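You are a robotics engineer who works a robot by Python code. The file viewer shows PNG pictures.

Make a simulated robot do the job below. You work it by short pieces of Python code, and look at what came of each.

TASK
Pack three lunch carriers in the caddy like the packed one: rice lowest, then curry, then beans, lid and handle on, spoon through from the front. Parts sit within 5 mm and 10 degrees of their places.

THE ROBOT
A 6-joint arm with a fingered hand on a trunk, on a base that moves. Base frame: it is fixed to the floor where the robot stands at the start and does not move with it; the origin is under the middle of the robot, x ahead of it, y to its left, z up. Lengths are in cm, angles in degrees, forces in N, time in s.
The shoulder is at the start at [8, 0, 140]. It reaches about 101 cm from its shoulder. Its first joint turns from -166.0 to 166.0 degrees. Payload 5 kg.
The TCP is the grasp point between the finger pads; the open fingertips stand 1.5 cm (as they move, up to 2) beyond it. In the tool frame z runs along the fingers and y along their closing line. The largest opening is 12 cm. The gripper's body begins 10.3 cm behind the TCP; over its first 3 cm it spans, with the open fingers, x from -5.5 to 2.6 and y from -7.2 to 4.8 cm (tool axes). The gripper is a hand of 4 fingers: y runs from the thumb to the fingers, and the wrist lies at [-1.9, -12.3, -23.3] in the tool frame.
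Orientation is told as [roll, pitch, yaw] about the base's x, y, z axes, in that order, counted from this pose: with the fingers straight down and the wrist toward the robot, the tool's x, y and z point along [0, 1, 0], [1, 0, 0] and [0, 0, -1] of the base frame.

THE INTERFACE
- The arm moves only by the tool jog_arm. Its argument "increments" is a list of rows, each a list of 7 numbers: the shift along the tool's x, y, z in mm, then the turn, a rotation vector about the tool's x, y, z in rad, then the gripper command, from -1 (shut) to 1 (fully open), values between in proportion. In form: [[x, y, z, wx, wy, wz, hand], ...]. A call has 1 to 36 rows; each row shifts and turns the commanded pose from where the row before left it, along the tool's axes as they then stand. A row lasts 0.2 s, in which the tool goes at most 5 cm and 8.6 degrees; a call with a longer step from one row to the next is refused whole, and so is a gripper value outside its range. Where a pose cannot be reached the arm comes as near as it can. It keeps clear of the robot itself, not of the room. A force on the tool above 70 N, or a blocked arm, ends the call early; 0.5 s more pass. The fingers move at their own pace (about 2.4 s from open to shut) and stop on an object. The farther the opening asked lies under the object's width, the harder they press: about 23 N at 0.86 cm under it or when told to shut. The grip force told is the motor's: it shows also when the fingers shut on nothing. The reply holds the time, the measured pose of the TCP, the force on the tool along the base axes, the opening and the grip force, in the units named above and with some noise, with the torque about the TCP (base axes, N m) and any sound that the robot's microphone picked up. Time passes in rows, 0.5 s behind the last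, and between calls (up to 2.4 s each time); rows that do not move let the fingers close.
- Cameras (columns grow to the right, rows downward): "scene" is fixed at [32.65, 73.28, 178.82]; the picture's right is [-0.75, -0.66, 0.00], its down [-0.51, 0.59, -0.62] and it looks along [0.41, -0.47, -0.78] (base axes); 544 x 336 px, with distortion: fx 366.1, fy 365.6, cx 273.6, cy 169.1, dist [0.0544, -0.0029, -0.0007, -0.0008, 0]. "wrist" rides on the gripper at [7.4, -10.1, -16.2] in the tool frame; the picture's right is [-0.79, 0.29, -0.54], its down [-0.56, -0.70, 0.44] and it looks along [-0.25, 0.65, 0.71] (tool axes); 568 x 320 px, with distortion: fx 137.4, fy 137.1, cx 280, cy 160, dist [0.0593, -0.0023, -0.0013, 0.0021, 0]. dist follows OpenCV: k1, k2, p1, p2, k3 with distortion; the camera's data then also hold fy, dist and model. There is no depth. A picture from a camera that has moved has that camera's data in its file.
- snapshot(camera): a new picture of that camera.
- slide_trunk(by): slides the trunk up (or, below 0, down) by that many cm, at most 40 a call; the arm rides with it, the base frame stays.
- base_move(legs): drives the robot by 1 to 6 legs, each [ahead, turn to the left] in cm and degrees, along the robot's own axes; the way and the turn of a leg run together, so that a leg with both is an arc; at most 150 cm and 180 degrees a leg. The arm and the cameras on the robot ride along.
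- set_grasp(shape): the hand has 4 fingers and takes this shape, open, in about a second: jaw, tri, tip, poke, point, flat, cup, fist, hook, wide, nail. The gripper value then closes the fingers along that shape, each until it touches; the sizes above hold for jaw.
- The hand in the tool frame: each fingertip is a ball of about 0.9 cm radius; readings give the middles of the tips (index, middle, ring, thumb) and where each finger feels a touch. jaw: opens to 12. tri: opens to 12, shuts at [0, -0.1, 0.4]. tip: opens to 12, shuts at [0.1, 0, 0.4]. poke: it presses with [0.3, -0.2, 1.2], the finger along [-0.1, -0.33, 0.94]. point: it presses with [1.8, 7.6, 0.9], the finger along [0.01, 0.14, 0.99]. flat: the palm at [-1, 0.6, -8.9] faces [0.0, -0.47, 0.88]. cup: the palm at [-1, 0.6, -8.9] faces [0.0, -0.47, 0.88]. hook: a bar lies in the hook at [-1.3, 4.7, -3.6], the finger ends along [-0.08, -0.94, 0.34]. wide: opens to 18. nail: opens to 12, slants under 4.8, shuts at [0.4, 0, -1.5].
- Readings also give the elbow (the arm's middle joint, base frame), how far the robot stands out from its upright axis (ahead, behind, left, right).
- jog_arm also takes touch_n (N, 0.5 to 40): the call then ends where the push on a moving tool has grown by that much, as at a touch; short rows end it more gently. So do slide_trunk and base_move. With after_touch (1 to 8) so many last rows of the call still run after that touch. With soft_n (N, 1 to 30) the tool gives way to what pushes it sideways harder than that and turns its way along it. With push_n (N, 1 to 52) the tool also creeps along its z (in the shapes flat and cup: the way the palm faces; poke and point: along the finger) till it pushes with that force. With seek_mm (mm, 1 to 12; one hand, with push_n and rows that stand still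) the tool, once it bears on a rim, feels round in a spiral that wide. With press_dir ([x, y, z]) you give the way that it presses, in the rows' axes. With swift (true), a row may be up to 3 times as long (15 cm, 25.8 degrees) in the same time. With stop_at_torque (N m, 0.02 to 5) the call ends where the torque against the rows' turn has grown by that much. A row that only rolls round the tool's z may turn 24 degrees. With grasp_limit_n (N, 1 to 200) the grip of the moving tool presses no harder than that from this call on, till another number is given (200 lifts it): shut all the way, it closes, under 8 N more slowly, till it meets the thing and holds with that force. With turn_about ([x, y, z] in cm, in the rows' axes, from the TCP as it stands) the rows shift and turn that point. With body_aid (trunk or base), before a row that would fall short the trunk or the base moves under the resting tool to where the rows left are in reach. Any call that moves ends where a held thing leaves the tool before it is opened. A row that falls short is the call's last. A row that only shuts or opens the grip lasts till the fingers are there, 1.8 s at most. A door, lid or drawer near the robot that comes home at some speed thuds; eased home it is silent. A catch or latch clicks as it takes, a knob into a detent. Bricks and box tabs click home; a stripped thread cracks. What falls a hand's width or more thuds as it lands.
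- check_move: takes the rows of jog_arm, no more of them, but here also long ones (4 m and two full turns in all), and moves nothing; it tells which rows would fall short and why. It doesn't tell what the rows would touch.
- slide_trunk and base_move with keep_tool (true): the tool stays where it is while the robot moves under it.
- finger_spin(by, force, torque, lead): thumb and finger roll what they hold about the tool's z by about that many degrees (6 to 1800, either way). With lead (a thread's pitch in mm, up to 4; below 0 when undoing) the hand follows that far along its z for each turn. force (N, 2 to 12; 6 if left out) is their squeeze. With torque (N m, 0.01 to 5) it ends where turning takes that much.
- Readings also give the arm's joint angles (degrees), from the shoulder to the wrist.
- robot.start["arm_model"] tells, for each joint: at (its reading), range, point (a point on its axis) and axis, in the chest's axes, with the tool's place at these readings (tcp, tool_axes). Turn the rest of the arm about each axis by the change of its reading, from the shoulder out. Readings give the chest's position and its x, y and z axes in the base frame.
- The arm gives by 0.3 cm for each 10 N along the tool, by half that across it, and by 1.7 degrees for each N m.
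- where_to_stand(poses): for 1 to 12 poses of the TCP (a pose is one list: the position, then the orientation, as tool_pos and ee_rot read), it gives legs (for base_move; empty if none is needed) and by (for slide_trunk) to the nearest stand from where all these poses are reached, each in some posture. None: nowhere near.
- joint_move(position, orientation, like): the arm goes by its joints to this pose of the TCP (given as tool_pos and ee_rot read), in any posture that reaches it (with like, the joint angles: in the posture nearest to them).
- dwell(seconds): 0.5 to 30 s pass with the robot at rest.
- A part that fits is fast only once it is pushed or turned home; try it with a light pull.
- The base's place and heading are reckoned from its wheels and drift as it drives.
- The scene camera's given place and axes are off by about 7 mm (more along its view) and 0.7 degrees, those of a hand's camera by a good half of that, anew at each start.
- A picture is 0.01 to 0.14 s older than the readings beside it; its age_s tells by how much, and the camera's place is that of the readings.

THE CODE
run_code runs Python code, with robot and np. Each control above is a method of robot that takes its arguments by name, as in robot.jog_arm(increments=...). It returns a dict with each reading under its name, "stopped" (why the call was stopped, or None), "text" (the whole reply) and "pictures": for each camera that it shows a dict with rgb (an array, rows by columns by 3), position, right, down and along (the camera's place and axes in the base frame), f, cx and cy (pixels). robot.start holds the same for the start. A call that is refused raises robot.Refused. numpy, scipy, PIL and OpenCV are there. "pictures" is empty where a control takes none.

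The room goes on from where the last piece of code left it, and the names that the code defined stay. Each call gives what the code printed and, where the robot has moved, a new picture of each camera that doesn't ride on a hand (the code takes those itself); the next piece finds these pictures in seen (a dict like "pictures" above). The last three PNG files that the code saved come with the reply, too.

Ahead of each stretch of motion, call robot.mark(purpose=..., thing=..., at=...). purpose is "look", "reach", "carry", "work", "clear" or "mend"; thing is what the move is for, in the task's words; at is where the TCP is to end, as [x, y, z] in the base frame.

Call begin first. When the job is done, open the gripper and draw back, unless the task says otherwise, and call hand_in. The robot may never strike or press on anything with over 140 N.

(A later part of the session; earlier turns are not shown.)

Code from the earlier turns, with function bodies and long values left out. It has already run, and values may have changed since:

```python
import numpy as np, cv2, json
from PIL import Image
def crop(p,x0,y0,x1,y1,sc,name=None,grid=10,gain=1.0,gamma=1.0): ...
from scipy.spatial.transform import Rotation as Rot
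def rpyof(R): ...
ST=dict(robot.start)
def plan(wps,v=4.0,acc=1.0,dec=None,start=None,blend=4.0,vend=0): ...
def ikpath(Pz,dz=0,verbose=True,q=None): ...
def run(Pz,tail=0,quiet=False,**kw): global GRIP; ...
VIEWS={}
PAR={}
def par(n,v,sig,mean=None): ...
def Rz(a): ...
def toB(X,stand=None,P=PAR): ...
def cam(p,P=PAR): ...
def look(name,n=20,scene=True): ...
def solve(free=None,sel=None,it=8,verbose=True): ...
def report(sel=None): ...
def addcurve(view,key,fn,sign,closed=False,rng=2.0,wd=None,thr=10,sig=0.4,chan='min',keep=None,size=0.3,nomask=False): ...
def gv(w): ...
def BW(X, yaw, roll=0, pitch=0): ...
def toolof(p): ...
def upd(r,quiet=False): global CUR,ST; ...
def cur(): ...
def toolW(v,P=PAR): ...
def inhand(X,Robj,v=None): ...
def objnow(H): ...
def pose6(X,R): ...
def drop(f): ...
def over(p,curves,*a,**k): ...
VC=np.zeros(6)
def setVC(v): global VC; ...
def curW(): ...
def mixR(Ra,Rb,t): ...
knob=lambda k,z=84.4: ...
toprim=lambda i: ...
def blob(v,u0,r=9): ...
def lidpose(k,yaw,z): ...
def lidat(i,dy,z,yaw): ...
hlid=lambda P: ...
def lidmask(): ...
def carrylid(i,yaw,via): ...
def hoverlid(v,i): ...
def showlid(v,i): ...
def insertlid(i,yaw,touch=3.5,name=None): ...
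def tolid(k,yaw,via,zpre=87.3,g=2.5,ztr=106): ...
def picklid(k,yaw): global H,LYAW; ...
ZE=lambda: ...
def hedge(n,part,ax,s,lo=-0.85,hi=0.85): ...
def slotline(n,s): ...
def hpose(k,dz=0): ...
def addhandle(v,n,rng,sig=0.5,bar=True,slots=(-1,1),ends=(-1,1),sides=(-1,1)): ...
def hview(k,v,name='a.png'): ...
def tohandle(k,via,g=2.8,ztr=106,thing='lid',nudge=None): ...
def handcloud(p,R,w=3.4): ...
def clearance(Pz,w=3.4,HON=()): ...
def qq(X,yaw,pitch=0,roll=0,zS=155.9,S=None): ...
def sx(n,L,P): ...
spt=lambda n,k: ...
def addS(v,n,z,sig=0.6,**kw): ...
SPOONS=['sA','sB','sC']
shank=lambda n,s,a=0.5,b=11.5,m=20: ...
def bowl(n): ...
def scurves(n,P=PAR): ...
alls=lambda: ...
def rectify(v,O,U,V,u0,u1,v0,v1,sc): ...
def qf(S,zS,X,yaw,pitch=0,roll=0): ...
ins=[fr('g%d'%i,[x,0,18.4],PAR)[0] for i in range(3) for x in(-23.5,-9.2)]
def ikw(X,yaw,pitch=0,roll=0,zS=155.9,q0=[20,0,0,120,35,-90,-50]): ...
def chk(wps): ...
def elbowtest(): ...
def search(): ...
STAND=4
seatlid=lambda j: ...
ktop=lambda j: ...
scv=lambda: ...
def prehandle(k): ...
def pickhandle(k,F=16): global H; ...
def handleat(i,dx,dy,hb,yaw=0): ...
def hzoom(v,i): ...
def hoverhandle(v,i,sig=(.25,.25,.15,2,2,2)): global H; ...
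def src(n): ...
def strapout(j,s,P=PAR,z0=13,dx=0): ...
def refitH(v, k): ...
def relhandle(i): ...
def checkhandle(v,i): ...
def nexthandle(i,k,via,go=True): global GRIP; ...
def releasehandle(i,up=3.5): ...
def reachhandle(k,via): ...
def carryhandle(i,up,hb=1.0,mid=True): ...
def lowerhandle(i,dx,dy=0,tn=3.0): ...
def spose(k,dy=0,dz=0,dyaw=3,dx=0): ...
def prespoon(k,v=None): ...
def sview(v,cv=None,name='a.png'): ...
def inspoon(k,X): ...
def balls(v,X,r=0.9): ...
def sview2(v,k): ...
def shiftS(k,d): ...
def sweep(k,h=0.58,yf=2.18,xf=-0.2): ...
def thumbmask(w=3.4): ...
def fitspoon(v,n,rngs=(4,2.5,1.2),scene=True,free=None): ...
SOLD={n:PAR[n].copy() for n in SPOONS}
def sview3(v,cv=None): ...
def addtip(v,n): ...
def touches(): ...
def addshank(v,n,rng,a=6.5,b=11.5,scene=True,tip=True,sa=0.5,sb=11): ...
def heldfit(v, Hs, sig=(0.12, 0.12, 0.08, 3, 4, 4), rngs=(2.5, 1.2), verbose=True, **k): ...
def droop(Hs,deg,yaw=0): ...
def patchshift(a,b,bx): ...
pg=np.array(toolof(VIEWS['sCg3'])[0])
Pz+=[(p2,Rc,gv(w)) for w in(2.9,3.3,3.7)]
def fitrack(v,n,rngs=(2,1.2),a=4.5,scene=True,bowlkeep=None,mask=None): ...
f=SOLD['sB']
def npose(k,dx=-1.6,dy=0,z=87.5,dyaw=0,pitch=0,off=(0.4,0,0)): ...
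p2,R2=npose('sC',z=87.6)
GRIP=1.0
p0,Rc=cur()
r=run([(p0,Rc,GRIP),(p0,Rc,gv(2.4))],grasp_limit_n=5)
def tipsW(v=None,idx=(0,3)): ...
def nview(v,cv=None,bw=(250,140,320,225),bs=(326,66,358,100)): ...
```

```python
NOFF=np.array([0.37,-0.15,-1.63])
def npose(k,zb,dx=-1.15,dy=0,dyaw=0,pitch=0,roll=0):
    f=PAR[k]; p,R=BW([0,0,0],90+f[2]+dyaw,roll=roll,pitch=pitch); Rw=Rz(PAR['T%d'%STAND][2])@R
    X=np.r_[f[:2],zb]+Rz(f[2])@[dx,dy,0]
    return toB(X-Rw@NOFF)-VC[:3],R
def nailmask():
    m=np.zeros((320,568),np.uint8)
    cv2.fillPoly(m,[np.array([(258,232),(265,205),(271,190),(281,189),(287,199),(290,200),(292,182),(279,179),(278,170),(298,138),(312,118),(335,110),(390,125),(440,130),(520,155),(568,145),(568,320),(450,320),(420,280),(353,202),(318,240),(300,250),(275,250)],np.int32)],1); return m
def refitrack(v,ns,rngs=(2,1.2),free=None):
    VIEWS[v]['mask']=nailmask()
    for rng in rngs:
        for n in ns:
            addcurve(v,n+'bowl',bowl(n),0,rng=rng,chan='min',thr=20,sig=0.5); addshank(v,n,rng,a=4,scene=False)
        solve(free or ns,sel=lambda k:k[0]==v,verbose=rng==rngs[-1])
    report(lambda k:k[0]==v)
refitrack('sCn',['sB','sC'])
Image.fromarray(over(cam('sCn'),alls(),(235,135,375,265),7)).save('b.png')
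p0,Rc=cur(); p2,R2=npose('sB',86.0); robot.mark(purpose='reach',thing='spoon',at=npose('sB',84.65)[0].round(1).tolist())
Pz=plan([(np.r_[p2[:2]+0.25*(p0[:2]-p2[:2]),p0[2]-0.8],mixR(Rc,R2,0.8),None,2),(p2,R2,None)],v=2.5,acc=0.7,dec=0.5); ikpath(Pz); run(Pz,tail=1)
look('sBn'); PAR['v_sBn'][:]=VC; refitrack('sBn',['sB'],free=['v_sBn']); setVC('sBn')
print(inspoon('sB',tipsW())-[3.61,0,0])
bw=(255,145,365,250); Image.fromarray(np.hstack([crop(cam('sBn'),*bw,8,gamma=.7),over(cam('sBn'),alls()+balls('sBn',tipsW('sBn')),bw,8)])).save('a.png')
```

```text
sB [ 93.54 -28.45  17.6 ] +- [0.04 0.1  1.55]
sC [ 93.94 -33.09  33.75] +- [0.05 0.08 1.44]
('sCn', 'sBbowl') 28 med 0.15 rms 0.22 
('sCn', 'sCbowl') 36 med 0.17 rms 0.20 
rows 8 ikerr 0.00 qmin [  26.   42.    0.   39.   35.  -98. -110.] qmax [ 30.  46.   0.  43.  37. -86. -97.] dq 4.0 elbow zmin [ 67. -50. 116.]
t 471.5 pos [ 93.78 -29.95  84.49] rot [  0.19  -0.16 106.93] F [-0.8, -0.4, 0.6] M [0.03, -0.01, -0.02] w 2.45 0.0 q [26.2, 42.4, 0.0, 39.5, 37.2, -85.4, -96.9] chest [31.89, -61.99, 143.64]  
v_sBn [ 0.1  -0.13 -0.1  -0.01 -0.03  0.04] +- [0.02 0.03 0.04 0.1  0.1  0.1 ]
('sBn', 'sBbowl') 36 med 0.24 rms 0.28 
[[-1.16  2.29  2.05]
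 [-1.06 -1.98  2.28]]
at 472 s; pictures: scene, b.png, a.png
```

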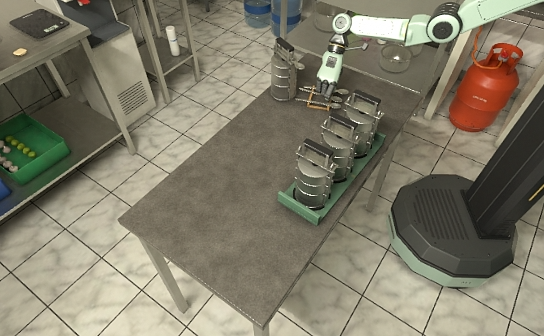

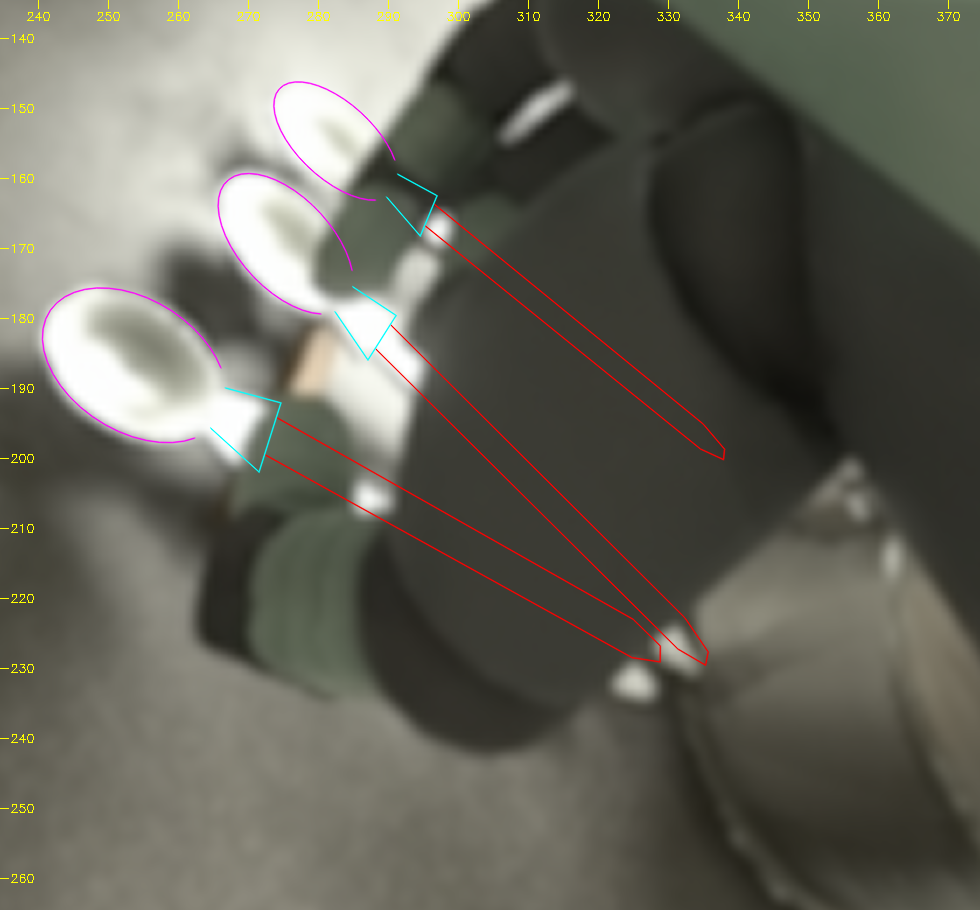

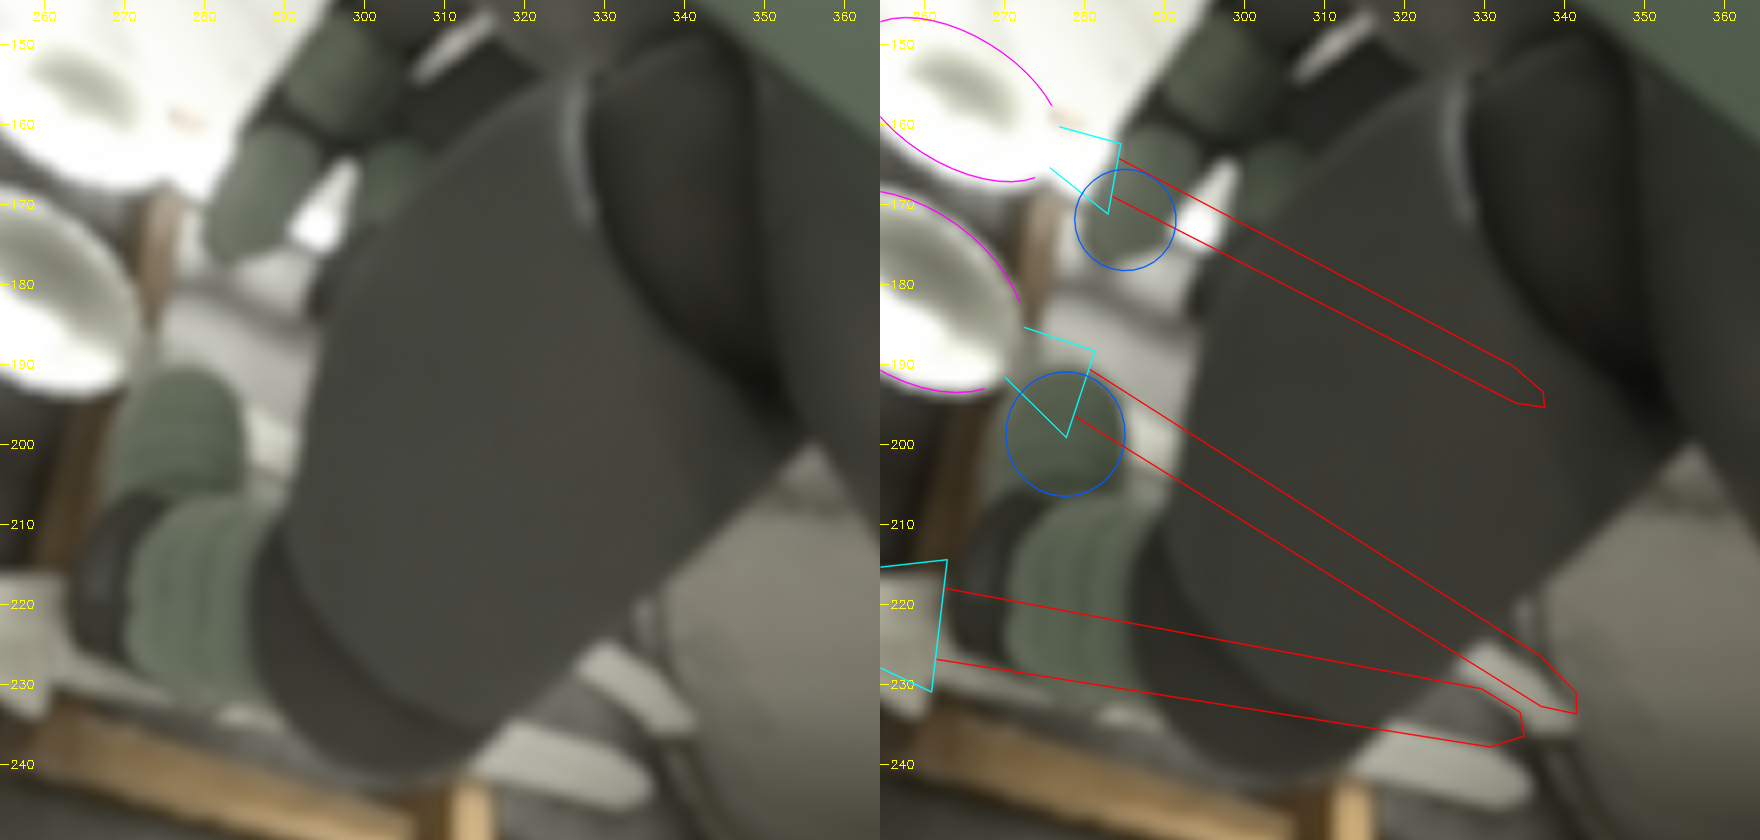

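```python
def nailmask():
    m=np.zeros((320,568),np.uint8)
    cv2.fillPoly(m,[np.array([(261,228),(265,205),(271,190),(281,189),(287,199),(290,200),(292,182),(279,179),(278,170),(298,138),(312,118),(335,110),(390,125),(440,130),(520,155),(568,145),(568,320),(450,320),(420,280),(356,202),(316,239),(302,244),(278,236)],np.int32)],1); return m
PAR['sB'][2]=16.2; PAR['sC'][2]=31.8
refitrack('sBn',['sB','sC'],rngs=(2.5,1.5,1.2)); print(inspoon('sB',tipsW())-[3.61,0,0])
p0,Rc=cur(); p2,R2=npose('sB',84.3,dx=-1.2); print(p2-p0,rpyof(R2))
dz=np.cumsum([0,.25,.35,.3,.2,.15,.12,.1,.1,.1,.1,.1])
Pz=[(np.r_[p0[:2]+(p2[:2]-p0[:2])*min(1,k/3),p0[2]-z],mixR(Rc,R2,min(1,k/3)),GRIP) for k,z in enumerate(dz)]
r=run(Pz,touch_n=2.0,tail=1); touches(); print(inspoon('sB',tipsW())-[3.61,0,0])
look('sBdn'); PAR['v_sBdn'][:]=VC; nview('sBdn',bw=(245,150,315,235),bs=(316,76,348,110))
```

```text
sB [ 93.54 -28.54  16.  ] +- [0.02 0.02 0.19]
sC [ 94.07 -33.3   30.41] +- [0.01 0.01 0.13]
('sBn', 'sBbowl') 36 med 0.18 rms 0.22 
('sBn', 'sBsh-1') 3 med 0.25 rms 0.43 
('sBn', 'sBtip') 4 med 0.45 rms 0.47 
('sBn', 'sCbowl') 36 med 0.15 rms 0.17 
('sBn', 'sCtip') 4 med 0.35 rms 0.50 
('sBn', 'sCsh-1') 3 med 0.04 rms 0.04 
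[[-1.2   2.33  2.05]
 [-0.98 -1.93  2.28]]
[-0.06 -0.15 -1.73] [  0.     0.   105.62]
t 473.9 pos [ 93.88 -30.17  83.07] rot [ -0.24   0.08 105.66] F [0.3, 0.7, 1.9] M [0.05, 0.05, 0.01] w 2.44 0.1 q [26.3, 41.9, 0.0, 38.4, 37.2, -83.0, -97.3] chest [31.88, -62.0, 143.64] STOP stopped in row 10: the force on the tool changed by as much as was asked; the commanded pose now lies on the row's line, as far along as the tool got
    {'touch': [[0.95, 1.61, -0.62], None, None, None], 'stopped in row 10': "the force on the tool changed by as much as was asked; the commanded pose now lies on the row's line, as far along as the tool got"}
0 [ 0.43  2.07 -1.47] [0.95, 1.61, -0.62] r 1.10 contact over centre by -0.85 dx 0.52
1 [-1.11 -0.44 -5.57] no touch
3 [ 0.31 -2.2  -1.71] no touch
[[-1.14  2.11  0.62]
 [-1.01 -2.16  0.86]]
at 474 s; pictures: scene, a.png, b.png
```

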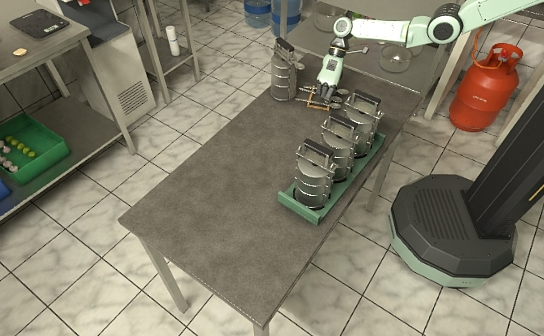

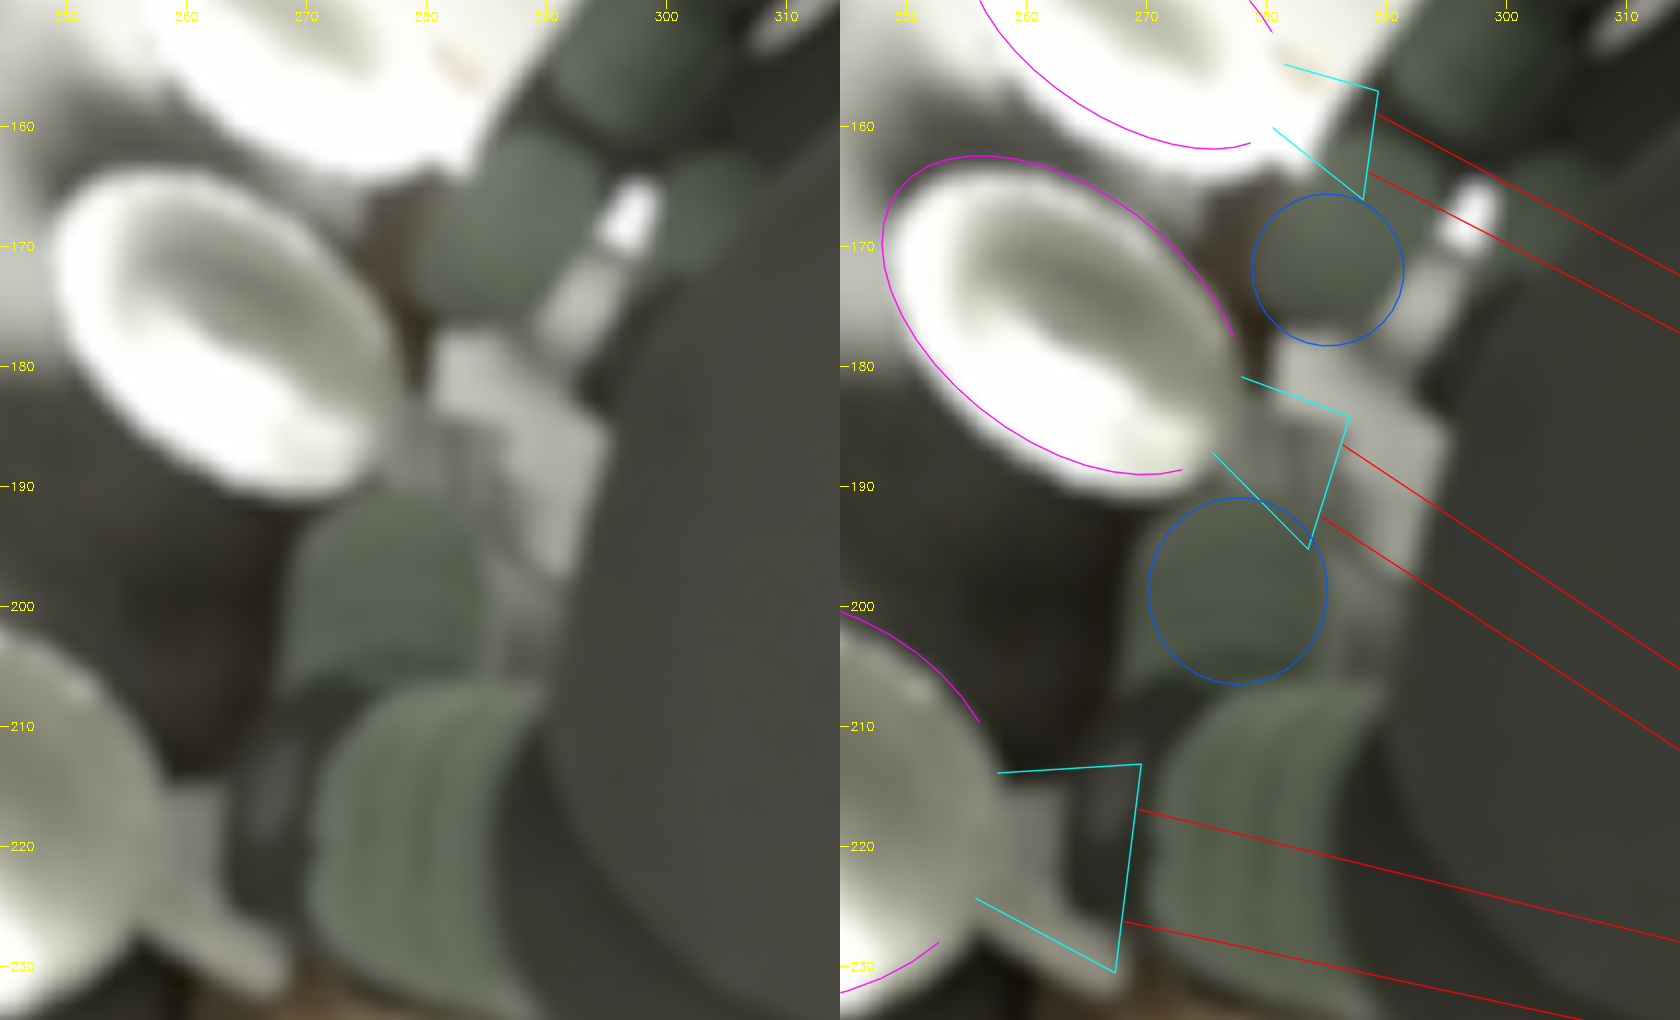

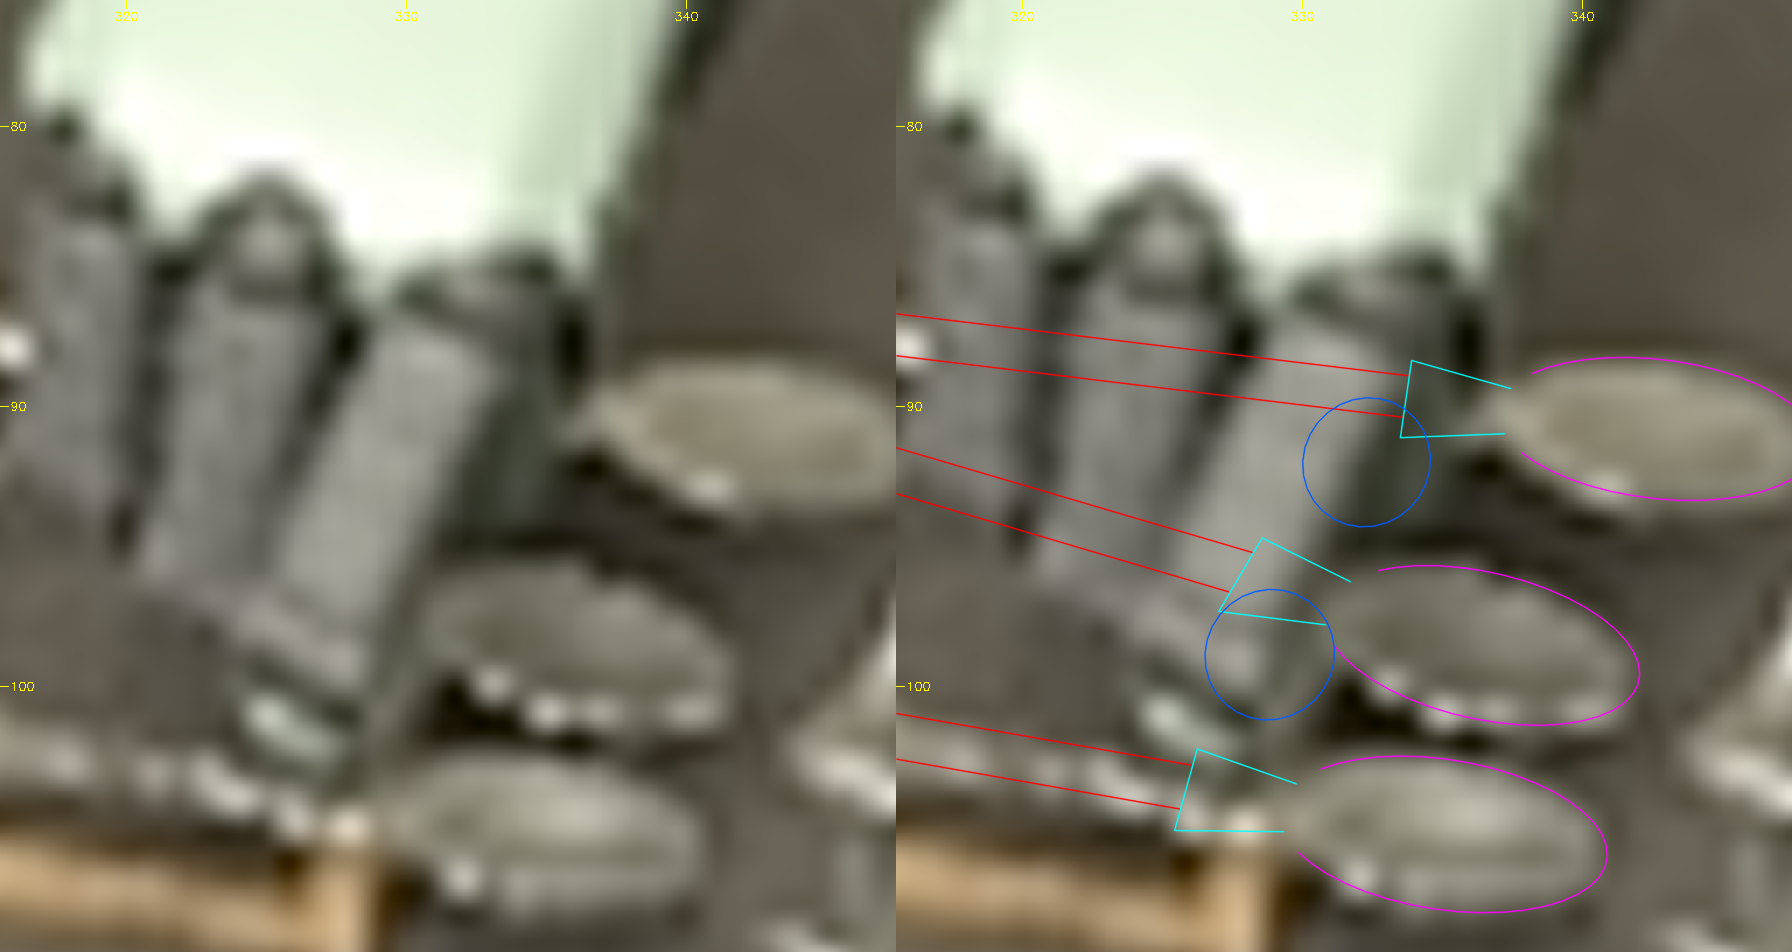

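```python
p0,Rc=cur(); r=run([(p0,Rc,GRIP)]*4,push_n=3); touches(); 
look('sBdn2'); PAR['v_sBdn2'][:]=VC; par('v_sBdn2',VC,[.2,.2,.2,.1,.1,.1]); VIEWS['sBdn2']['mask']=nailmask()
for rng in(3,1.5):
    for n in SPOONS: addcurve('sBdn2',n+'bowl',bowl(n),0,rng=rng,chan='min',thr=20,sig=0.5); addshank('sBdn2',n,rng,a=8,scene=False)
    solve(['v_sBdn2'],verbose=rng==1.5)
report(lambda k:k[0]=='sBdn2'); setVC('sBdn2'); print(inspoon('sB',tipsW())-[3.61,0,0])
bw=(240,145,365,255); Image.fromarray(np.hstack([crop(cam('sBdn2'),*bw,7,gamma=.7),over(cam('sBdn2'),alls()+balls('sBdn2',tipsW('sBdn2')),bw,7)])).save('a.png')
```

```text
t 475.0 pos [ 93.91 -30.16  83.06] rot [ -0.26   0.03 105.69] F [0.1, -0.8, 4.4] M [0.03, 0.04, 0.03] w 2.45 0.1 q [26.3, 42.0, 0.0, 38.1, 37.3, -82.9, -97.5] chest [31.88, -62.01, 143.65]  
    {'mean force': [-0.64, -0.51, 2.97], 'touch': [[0.91, 1.59, -0.6], None, None, None]}
0 [ 0.43  2.07 -1.47] [0.91, 1.59, -0.6] r 1.10 contact over centre by -0.87 dx 0.48
1 [-1.11 -0.44 -5.57] no touch
3 [ 0.31 -2.2  -1.71] no touch
v_sBdn2 [-0.11 -0.12  0.03  0.    0.01  0.15] +- [0.01 0.01 0.02 0.1  0.08 0.05]
('sBdn2', 'sAbowl') 18 med 0.89 rms 0.84 
('sBdn2', 'sBbowl') 35 med 0.21 rms 0.29 
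('sBdn2', 'sBsh-1') 8 med 0.10 rms 0.10 
('sBdn2', 'sBsh1') 5 med 0.14 rms 0.15 
('sBdn2', 'sBtip') 4 med 0.12 rms 0.15 
('sBdn2', 'sCbowl') 36 med 0.16 rms 0.19 
('sBdn2', 'sCsh-1') 12 med 0.13 rms 0.14 
('sBdn2', 'sCsh1') 8 med 0.25 rms 0.26 
('sBdn2', 'sCtip') 4 med 0.19 rms 0.19 
[[-1.31  2.17  0.74]
 [-1.17 -2.1   0.98]]
at 475 s; pictures: scene, a.png
```

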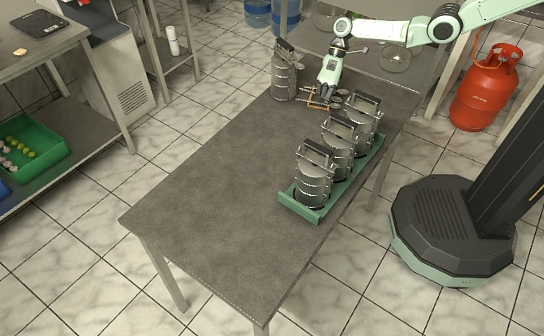

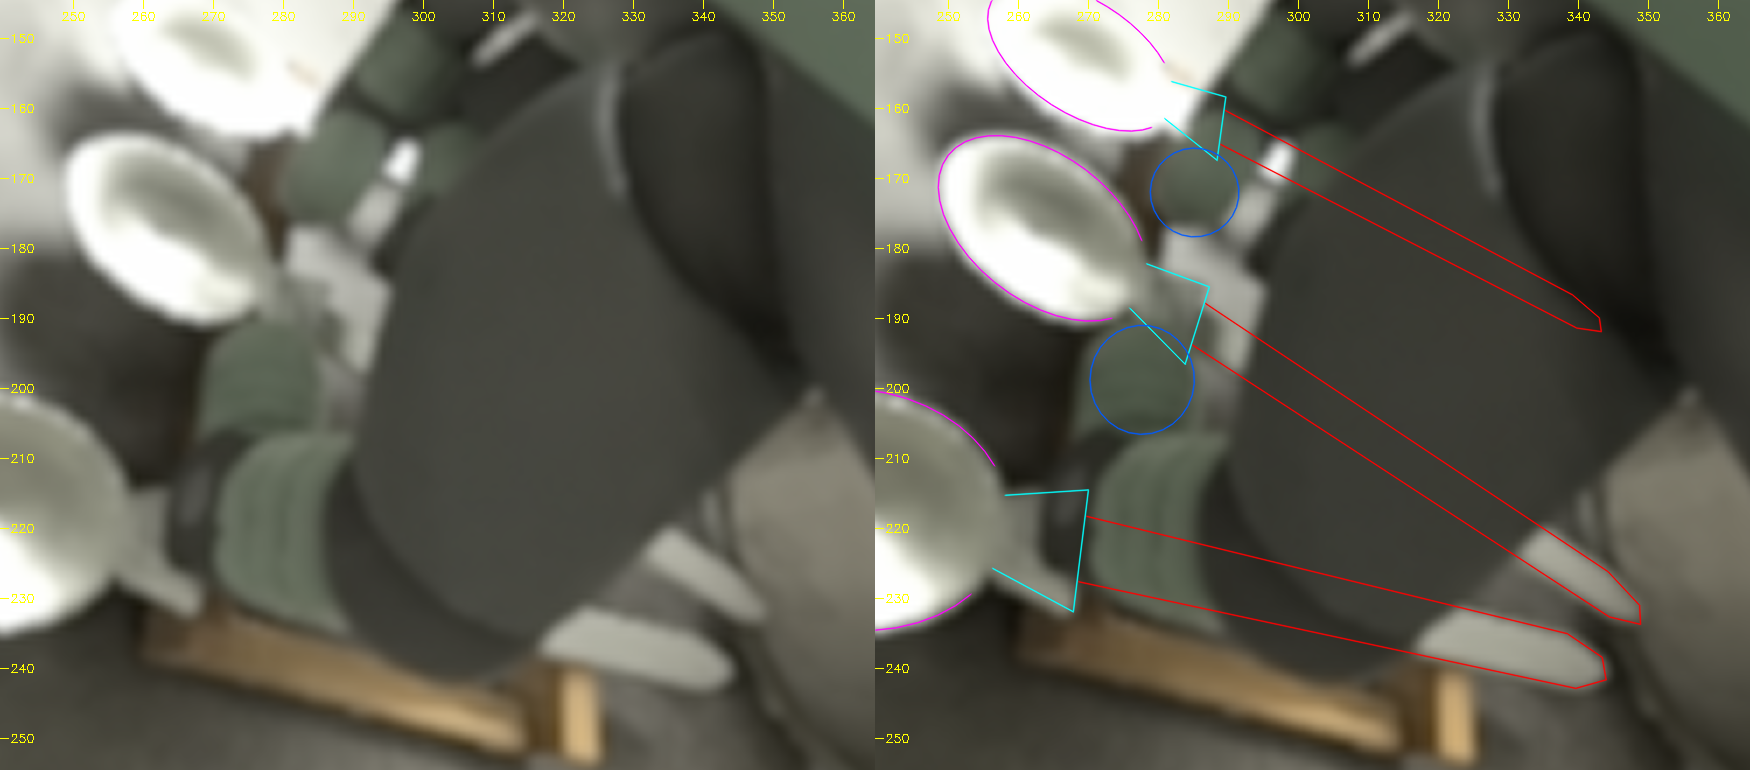

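```python
p0,Rc=cur(); piv=np.array([0.4,1.6,-0.6])
def leanpose(p0,Rc,deg):
    R=Rc@Rot.from_euler('x',deg,degrees=True).as_matrix(); return p0+Rc@piv-R@piv,R
pa,Ra=leanpose(p0,Rc,-2.0); print(rpyof(Ra),(pa+Ra@[0.3,-1.7,-0.7])-(p0+Rc@[0.3,-1.7,-0.7]))
Pz=[(p0,Rc,GRIP),(*leanpose(p0,Rc,-1.0),GRIP),(pa,Ra,GRIP),(pa,Ra,GRIP)]+[(pa,Ra,-1)]*4
r=run(Pz,push_n=3,grasp_limit_n=5); touches(); print(inspoon('sB',tipsW())-[3.61,0,0])
look('sBg'); PAR['v_sBg'][:]=VC
def nview2(v,cv=None,bs=(288,74,352,114)):
    cv=alls() if cv is None else cv; bw=(240,145,365,255)
    Image.fromarray(np.hstack([crop(cam(v),*bw,7,gamma=.7),over(cam(v),cv+balls(v,tipsW(v)),bw,7)])).save('a.png')
    Image.fromarray(np.hstack([crop(cam(v+'_s'),*bs,14,gamma=.8),over(cam(v+'_s'),cv,bs,14)])).save('b.png')
nview2('sBg')
```

```text
[ -0.26  -1.97 105.7 ] [ 0.   -0.   -0.12]
t 477.3 pos [ 93.83 -30.16  83.07] rot [ -0.09  -1.58 105.71] F [-1.0, 0.2, 3.8] M [-0.03, 0.02, 0.01] w 0.75 5.6 q [26.8, 42.5, 0.0, 36.4, 38.9, -82.6, -98.7] chest [31.86, -62.0, 143.65]  
    {'mean force': [0.05, 0.43, 2.93], 'touch': [[0.24, 0.62, -0.71], None, None, [-0.23, -1.08, -0.68]]}
0 [ 0.49  1.12 -1.4 ] [0.24, 0.62, -0.71] r 0.89 contact over centre by -0.69 dx -0.25
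1 [-1.22 -0.59 -6.43] no touch
3 [ 0.26 -1.69 -1.57] [-0.23, -1.08, -0.68] r 1.19 contact over centre by -0.89 dx -0.49
[[-1.44  1.2   0.71]
 [-1.19 -1.61  0.8 ]]
at 477 s; pictures: scene, a.png, b.png
```

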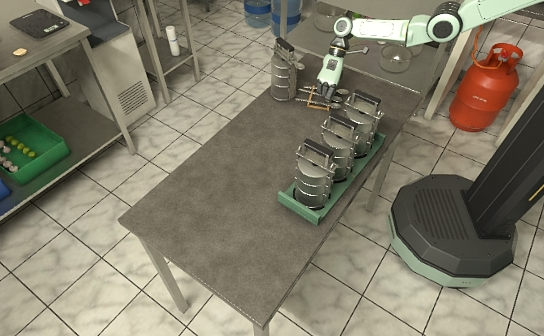

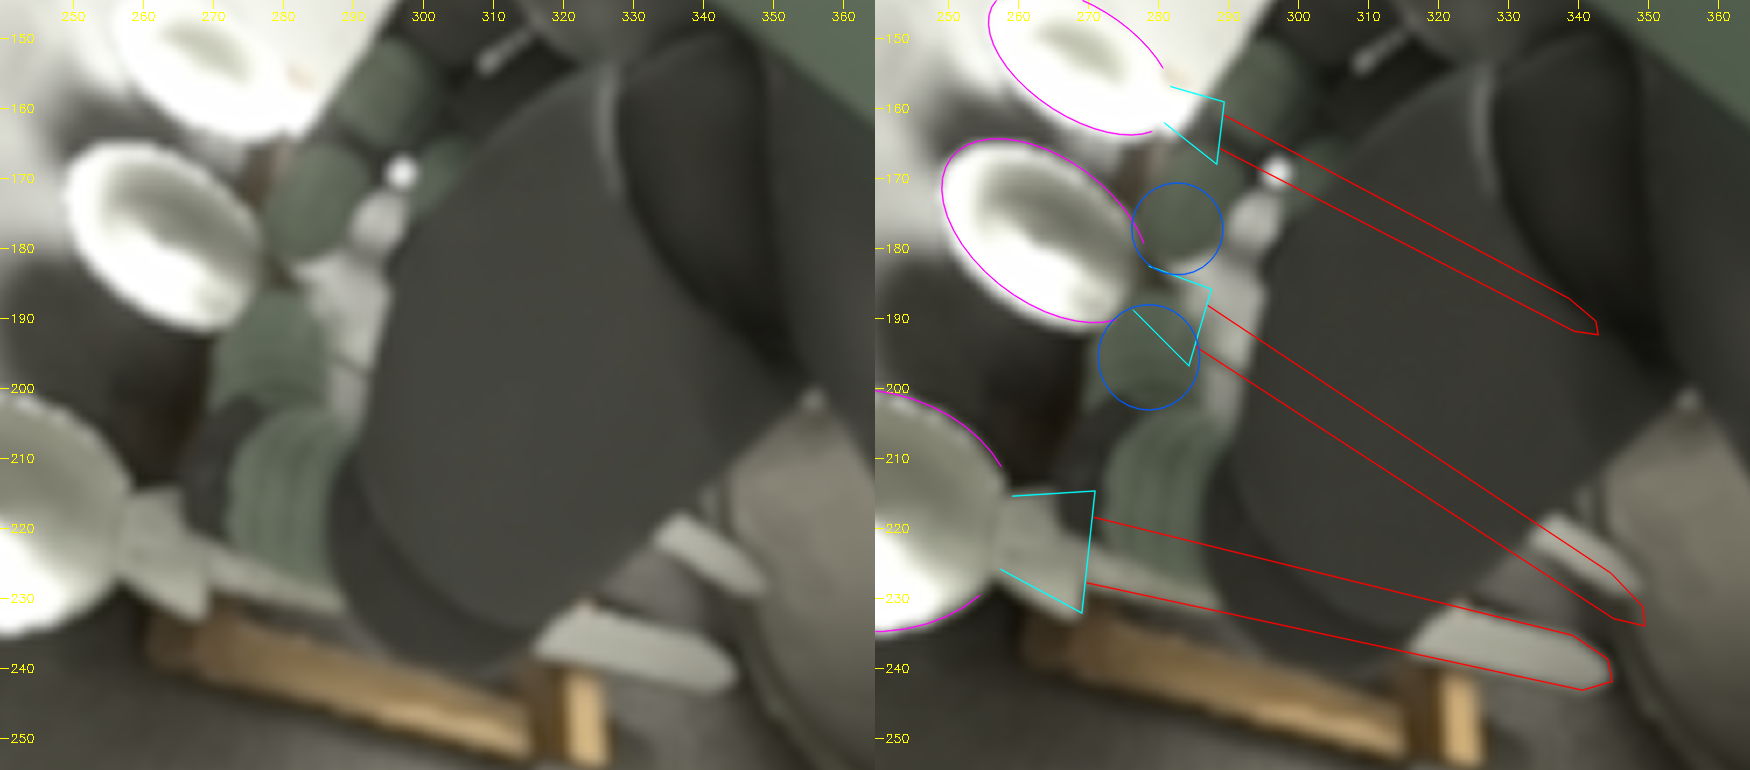

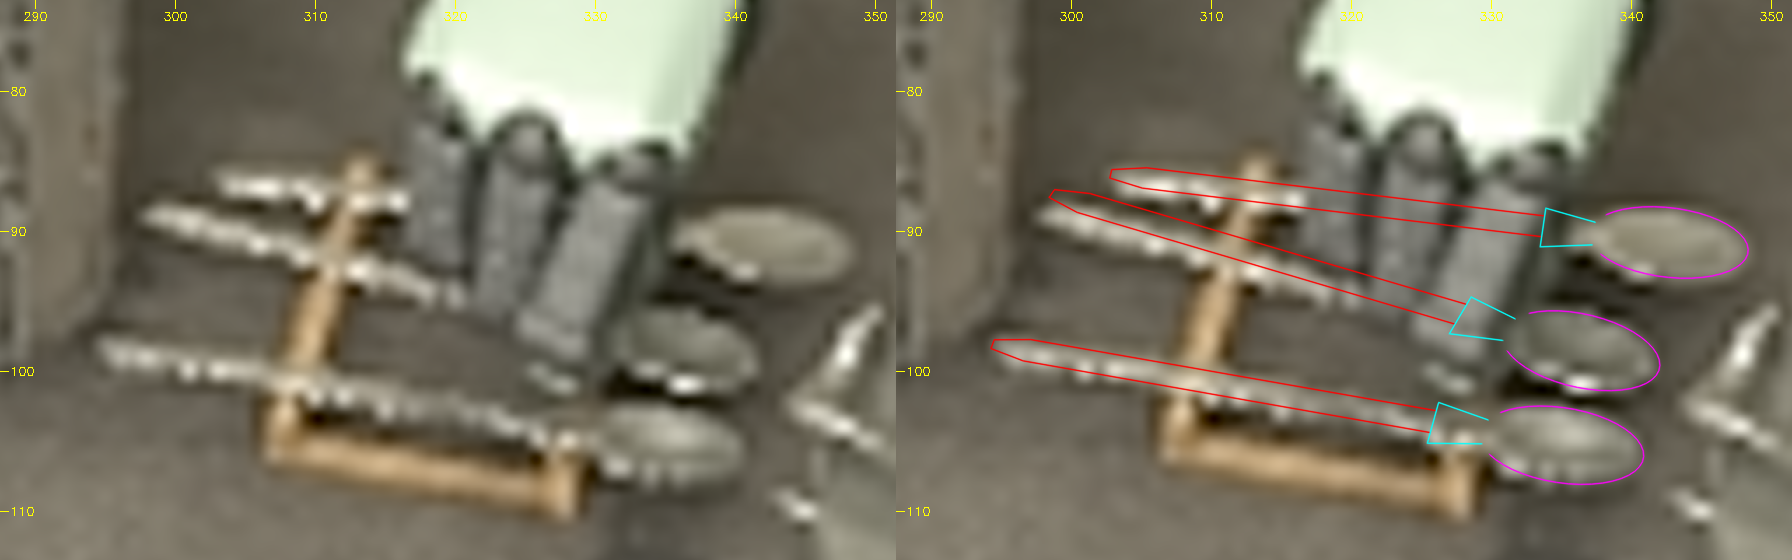

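```python
drop(lambda k:k[1][:2]=='sB'); f=PAR['sB']; par('sB',[f[0],f[1],f[2]+1.8],[.4,.4,3]); refitrack('sBg',['sB'],rngs=(2.5,1.5,1.2))
Hs0=inhand([*PAR['sB'][:2],PAR['zsp'][0]],Rz(PAR['sB'][2]),'sBg'); print(Hs0[0],Hs0[0]+Hs0[1]@[12.64,0,0])
p0,Rc=cur(); robot.mark(purpose='carry',thing='spoon',at=toB(ins[1]+[2.5,0.3,-1]).round(1).tolist())
Pz=[(p0+[0,0,z],Rc,-1) for z in(0,0.3,0.9,1.5,1.9,2.0)]
r=run(Pz,tail=1); touches(); look('sBup'); PAR['v_sBup'][:]=VC
par('hs',pose6(*objnow(Hs0)),[.4,.4,.4,4,4,4]); nview2('sBup',scurves('hs'))
```

```text
sB [ 93.54 -28.49  18.53] +- [0.02 0.02 0.18]
('sBg', 'sBbowl') 33 med 0.25 rms 0.29 
('sBg', 'sBsh-1') 3 med 0.08 rms 0.17 
('sBg', 'sBtip') 3 med 0.21 rms 0.25 
[-0.96 -0.06 -0.84] [-13.59   0.44  -0.81]
t 478.7 pos [ 93.76 -30.07  84.87] rot [ -0.19  -1.59 105.74] F [-0.3, 0.9, -0.2] M [-0.03, 0.0, -0.01] w 0.65 4.8 q [26.8, 40.9, 0.0, 42.8, 38.6, -86.3, -95.7] chest [31.91, -61.99, 143.64]  
    {'touch': [[0.02, 0.39, -0.71], None, None, [-0.11, -0.99, -0.71]]}
0 [ 0.49  1.12 -1.4 ] [0.02, 0.39, -0.71] r 1.11 contact over centre by -0.69 dx -0.47
1 [-1.08 -0.25 -6.74] no touch
3 [ 0.26 -1.69 -1.57] [-0.11, -0.99, -0.71] r 1.17 contact over centre by -0.86 dx -0.37
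at 479 s; pictures: scene, a.png, b.png
```

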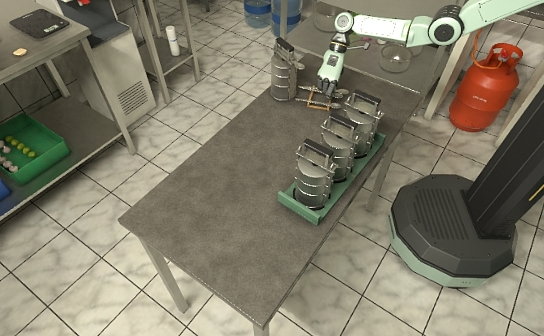

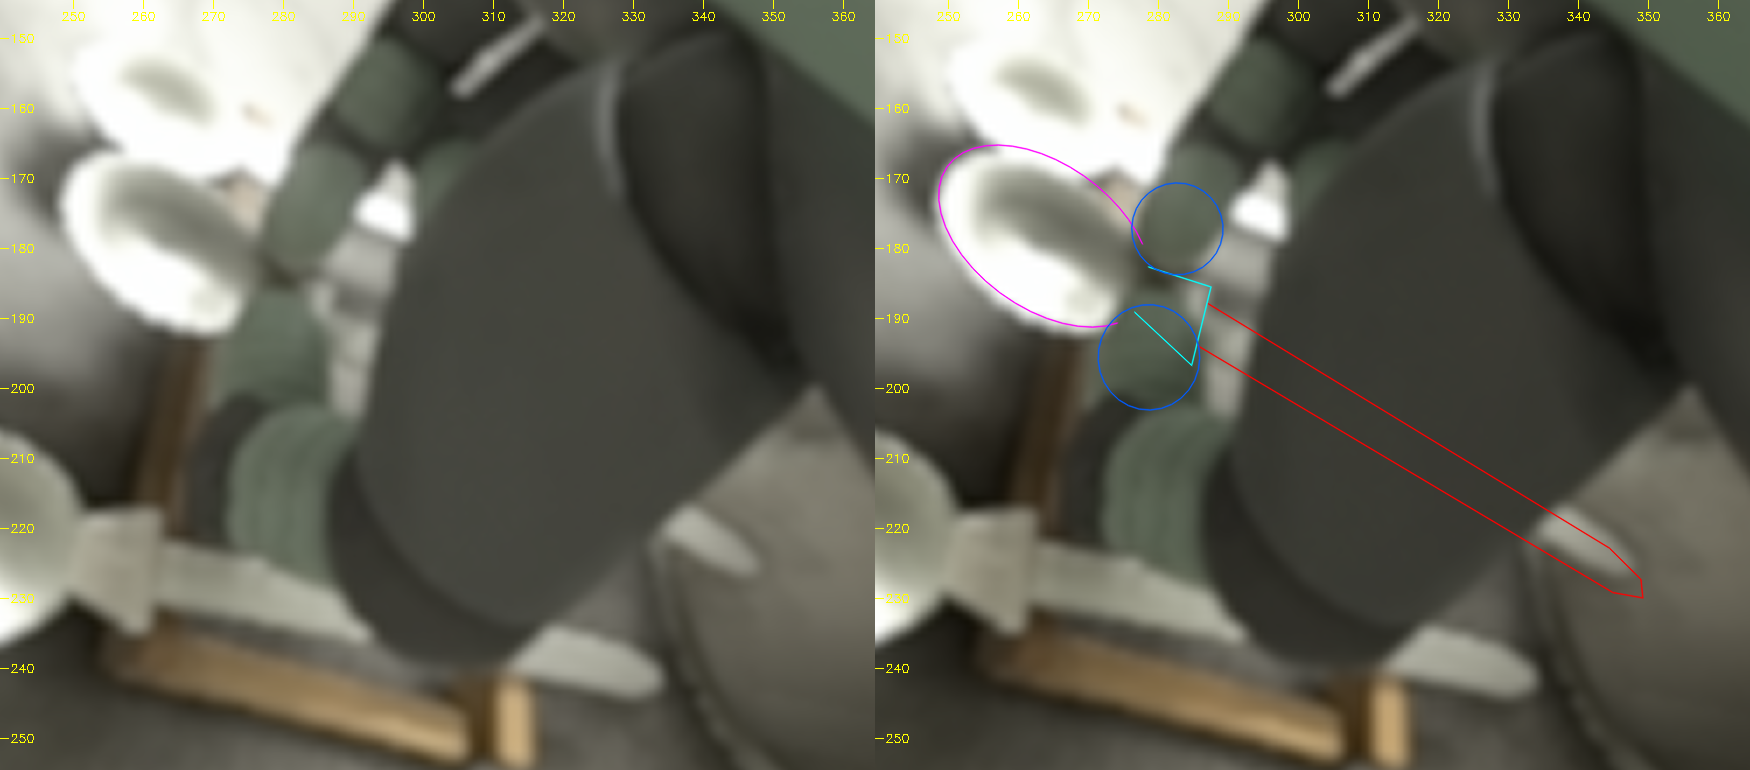

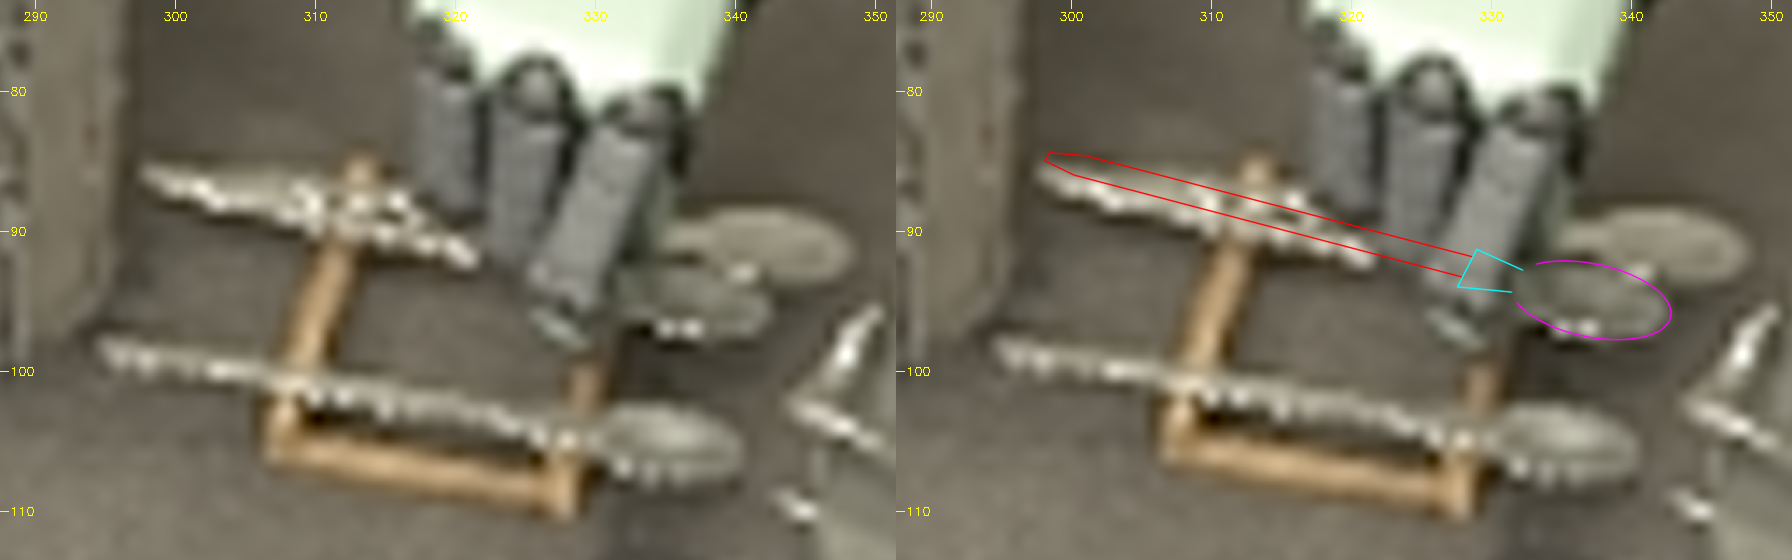

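```python
upd(robot.dwell(seconds=4)); touches(); look('sBup2'); PAR['v_sBup2'][:]=VC
for a,b in(('sBup','sBup2'),):
    print(a,b,'tip',patchshift(a,b,(338,218,351,230)),'bowl',patchshift(a,b,(252,172,272,192)),'thumb',patchshift(a,b,(266,200,284,212)))
nview2('sBup2',scurves('hs'))
```

```text
t 482.7 pos [ 93.78 -30.06  84.87] rot [ -0.19  -1.6  105.74] F [0.9, 0.6, -0.9] M [0.02, 0.03, -0.03] w 0.65 4.9 q [26.8, 40.9, 0.0, 42.7, 38.6, -86.2, -95.8] chest [31.91, -61.98, 143.64]  
    {'mean force': [0.1, -0.01, -0.32], 'touch': [[-0.02, 0.41, -0.72], None, None, [-0.14, -0.97, -0.7]]}
0 [ 0.49  1.12 -1.4 ] [-0.02, 0.41, -0.72] r 1.11 contact over centre by -0.68 dx -0.51
1 [-1.08 -0.25 -6.74] no touch
3 [ 0.26 -1.69 -1.57] [-0.14, -0.97, -0.7] r 1.20 contact over centre by -0.87 dx -0.40
sBup sBup2 tip [ 0.01 -0.  ] bowl [0.01 0.01] thumb [-0.01  0.01]
at 483 s; pictures: scene, a.png, b.png
```

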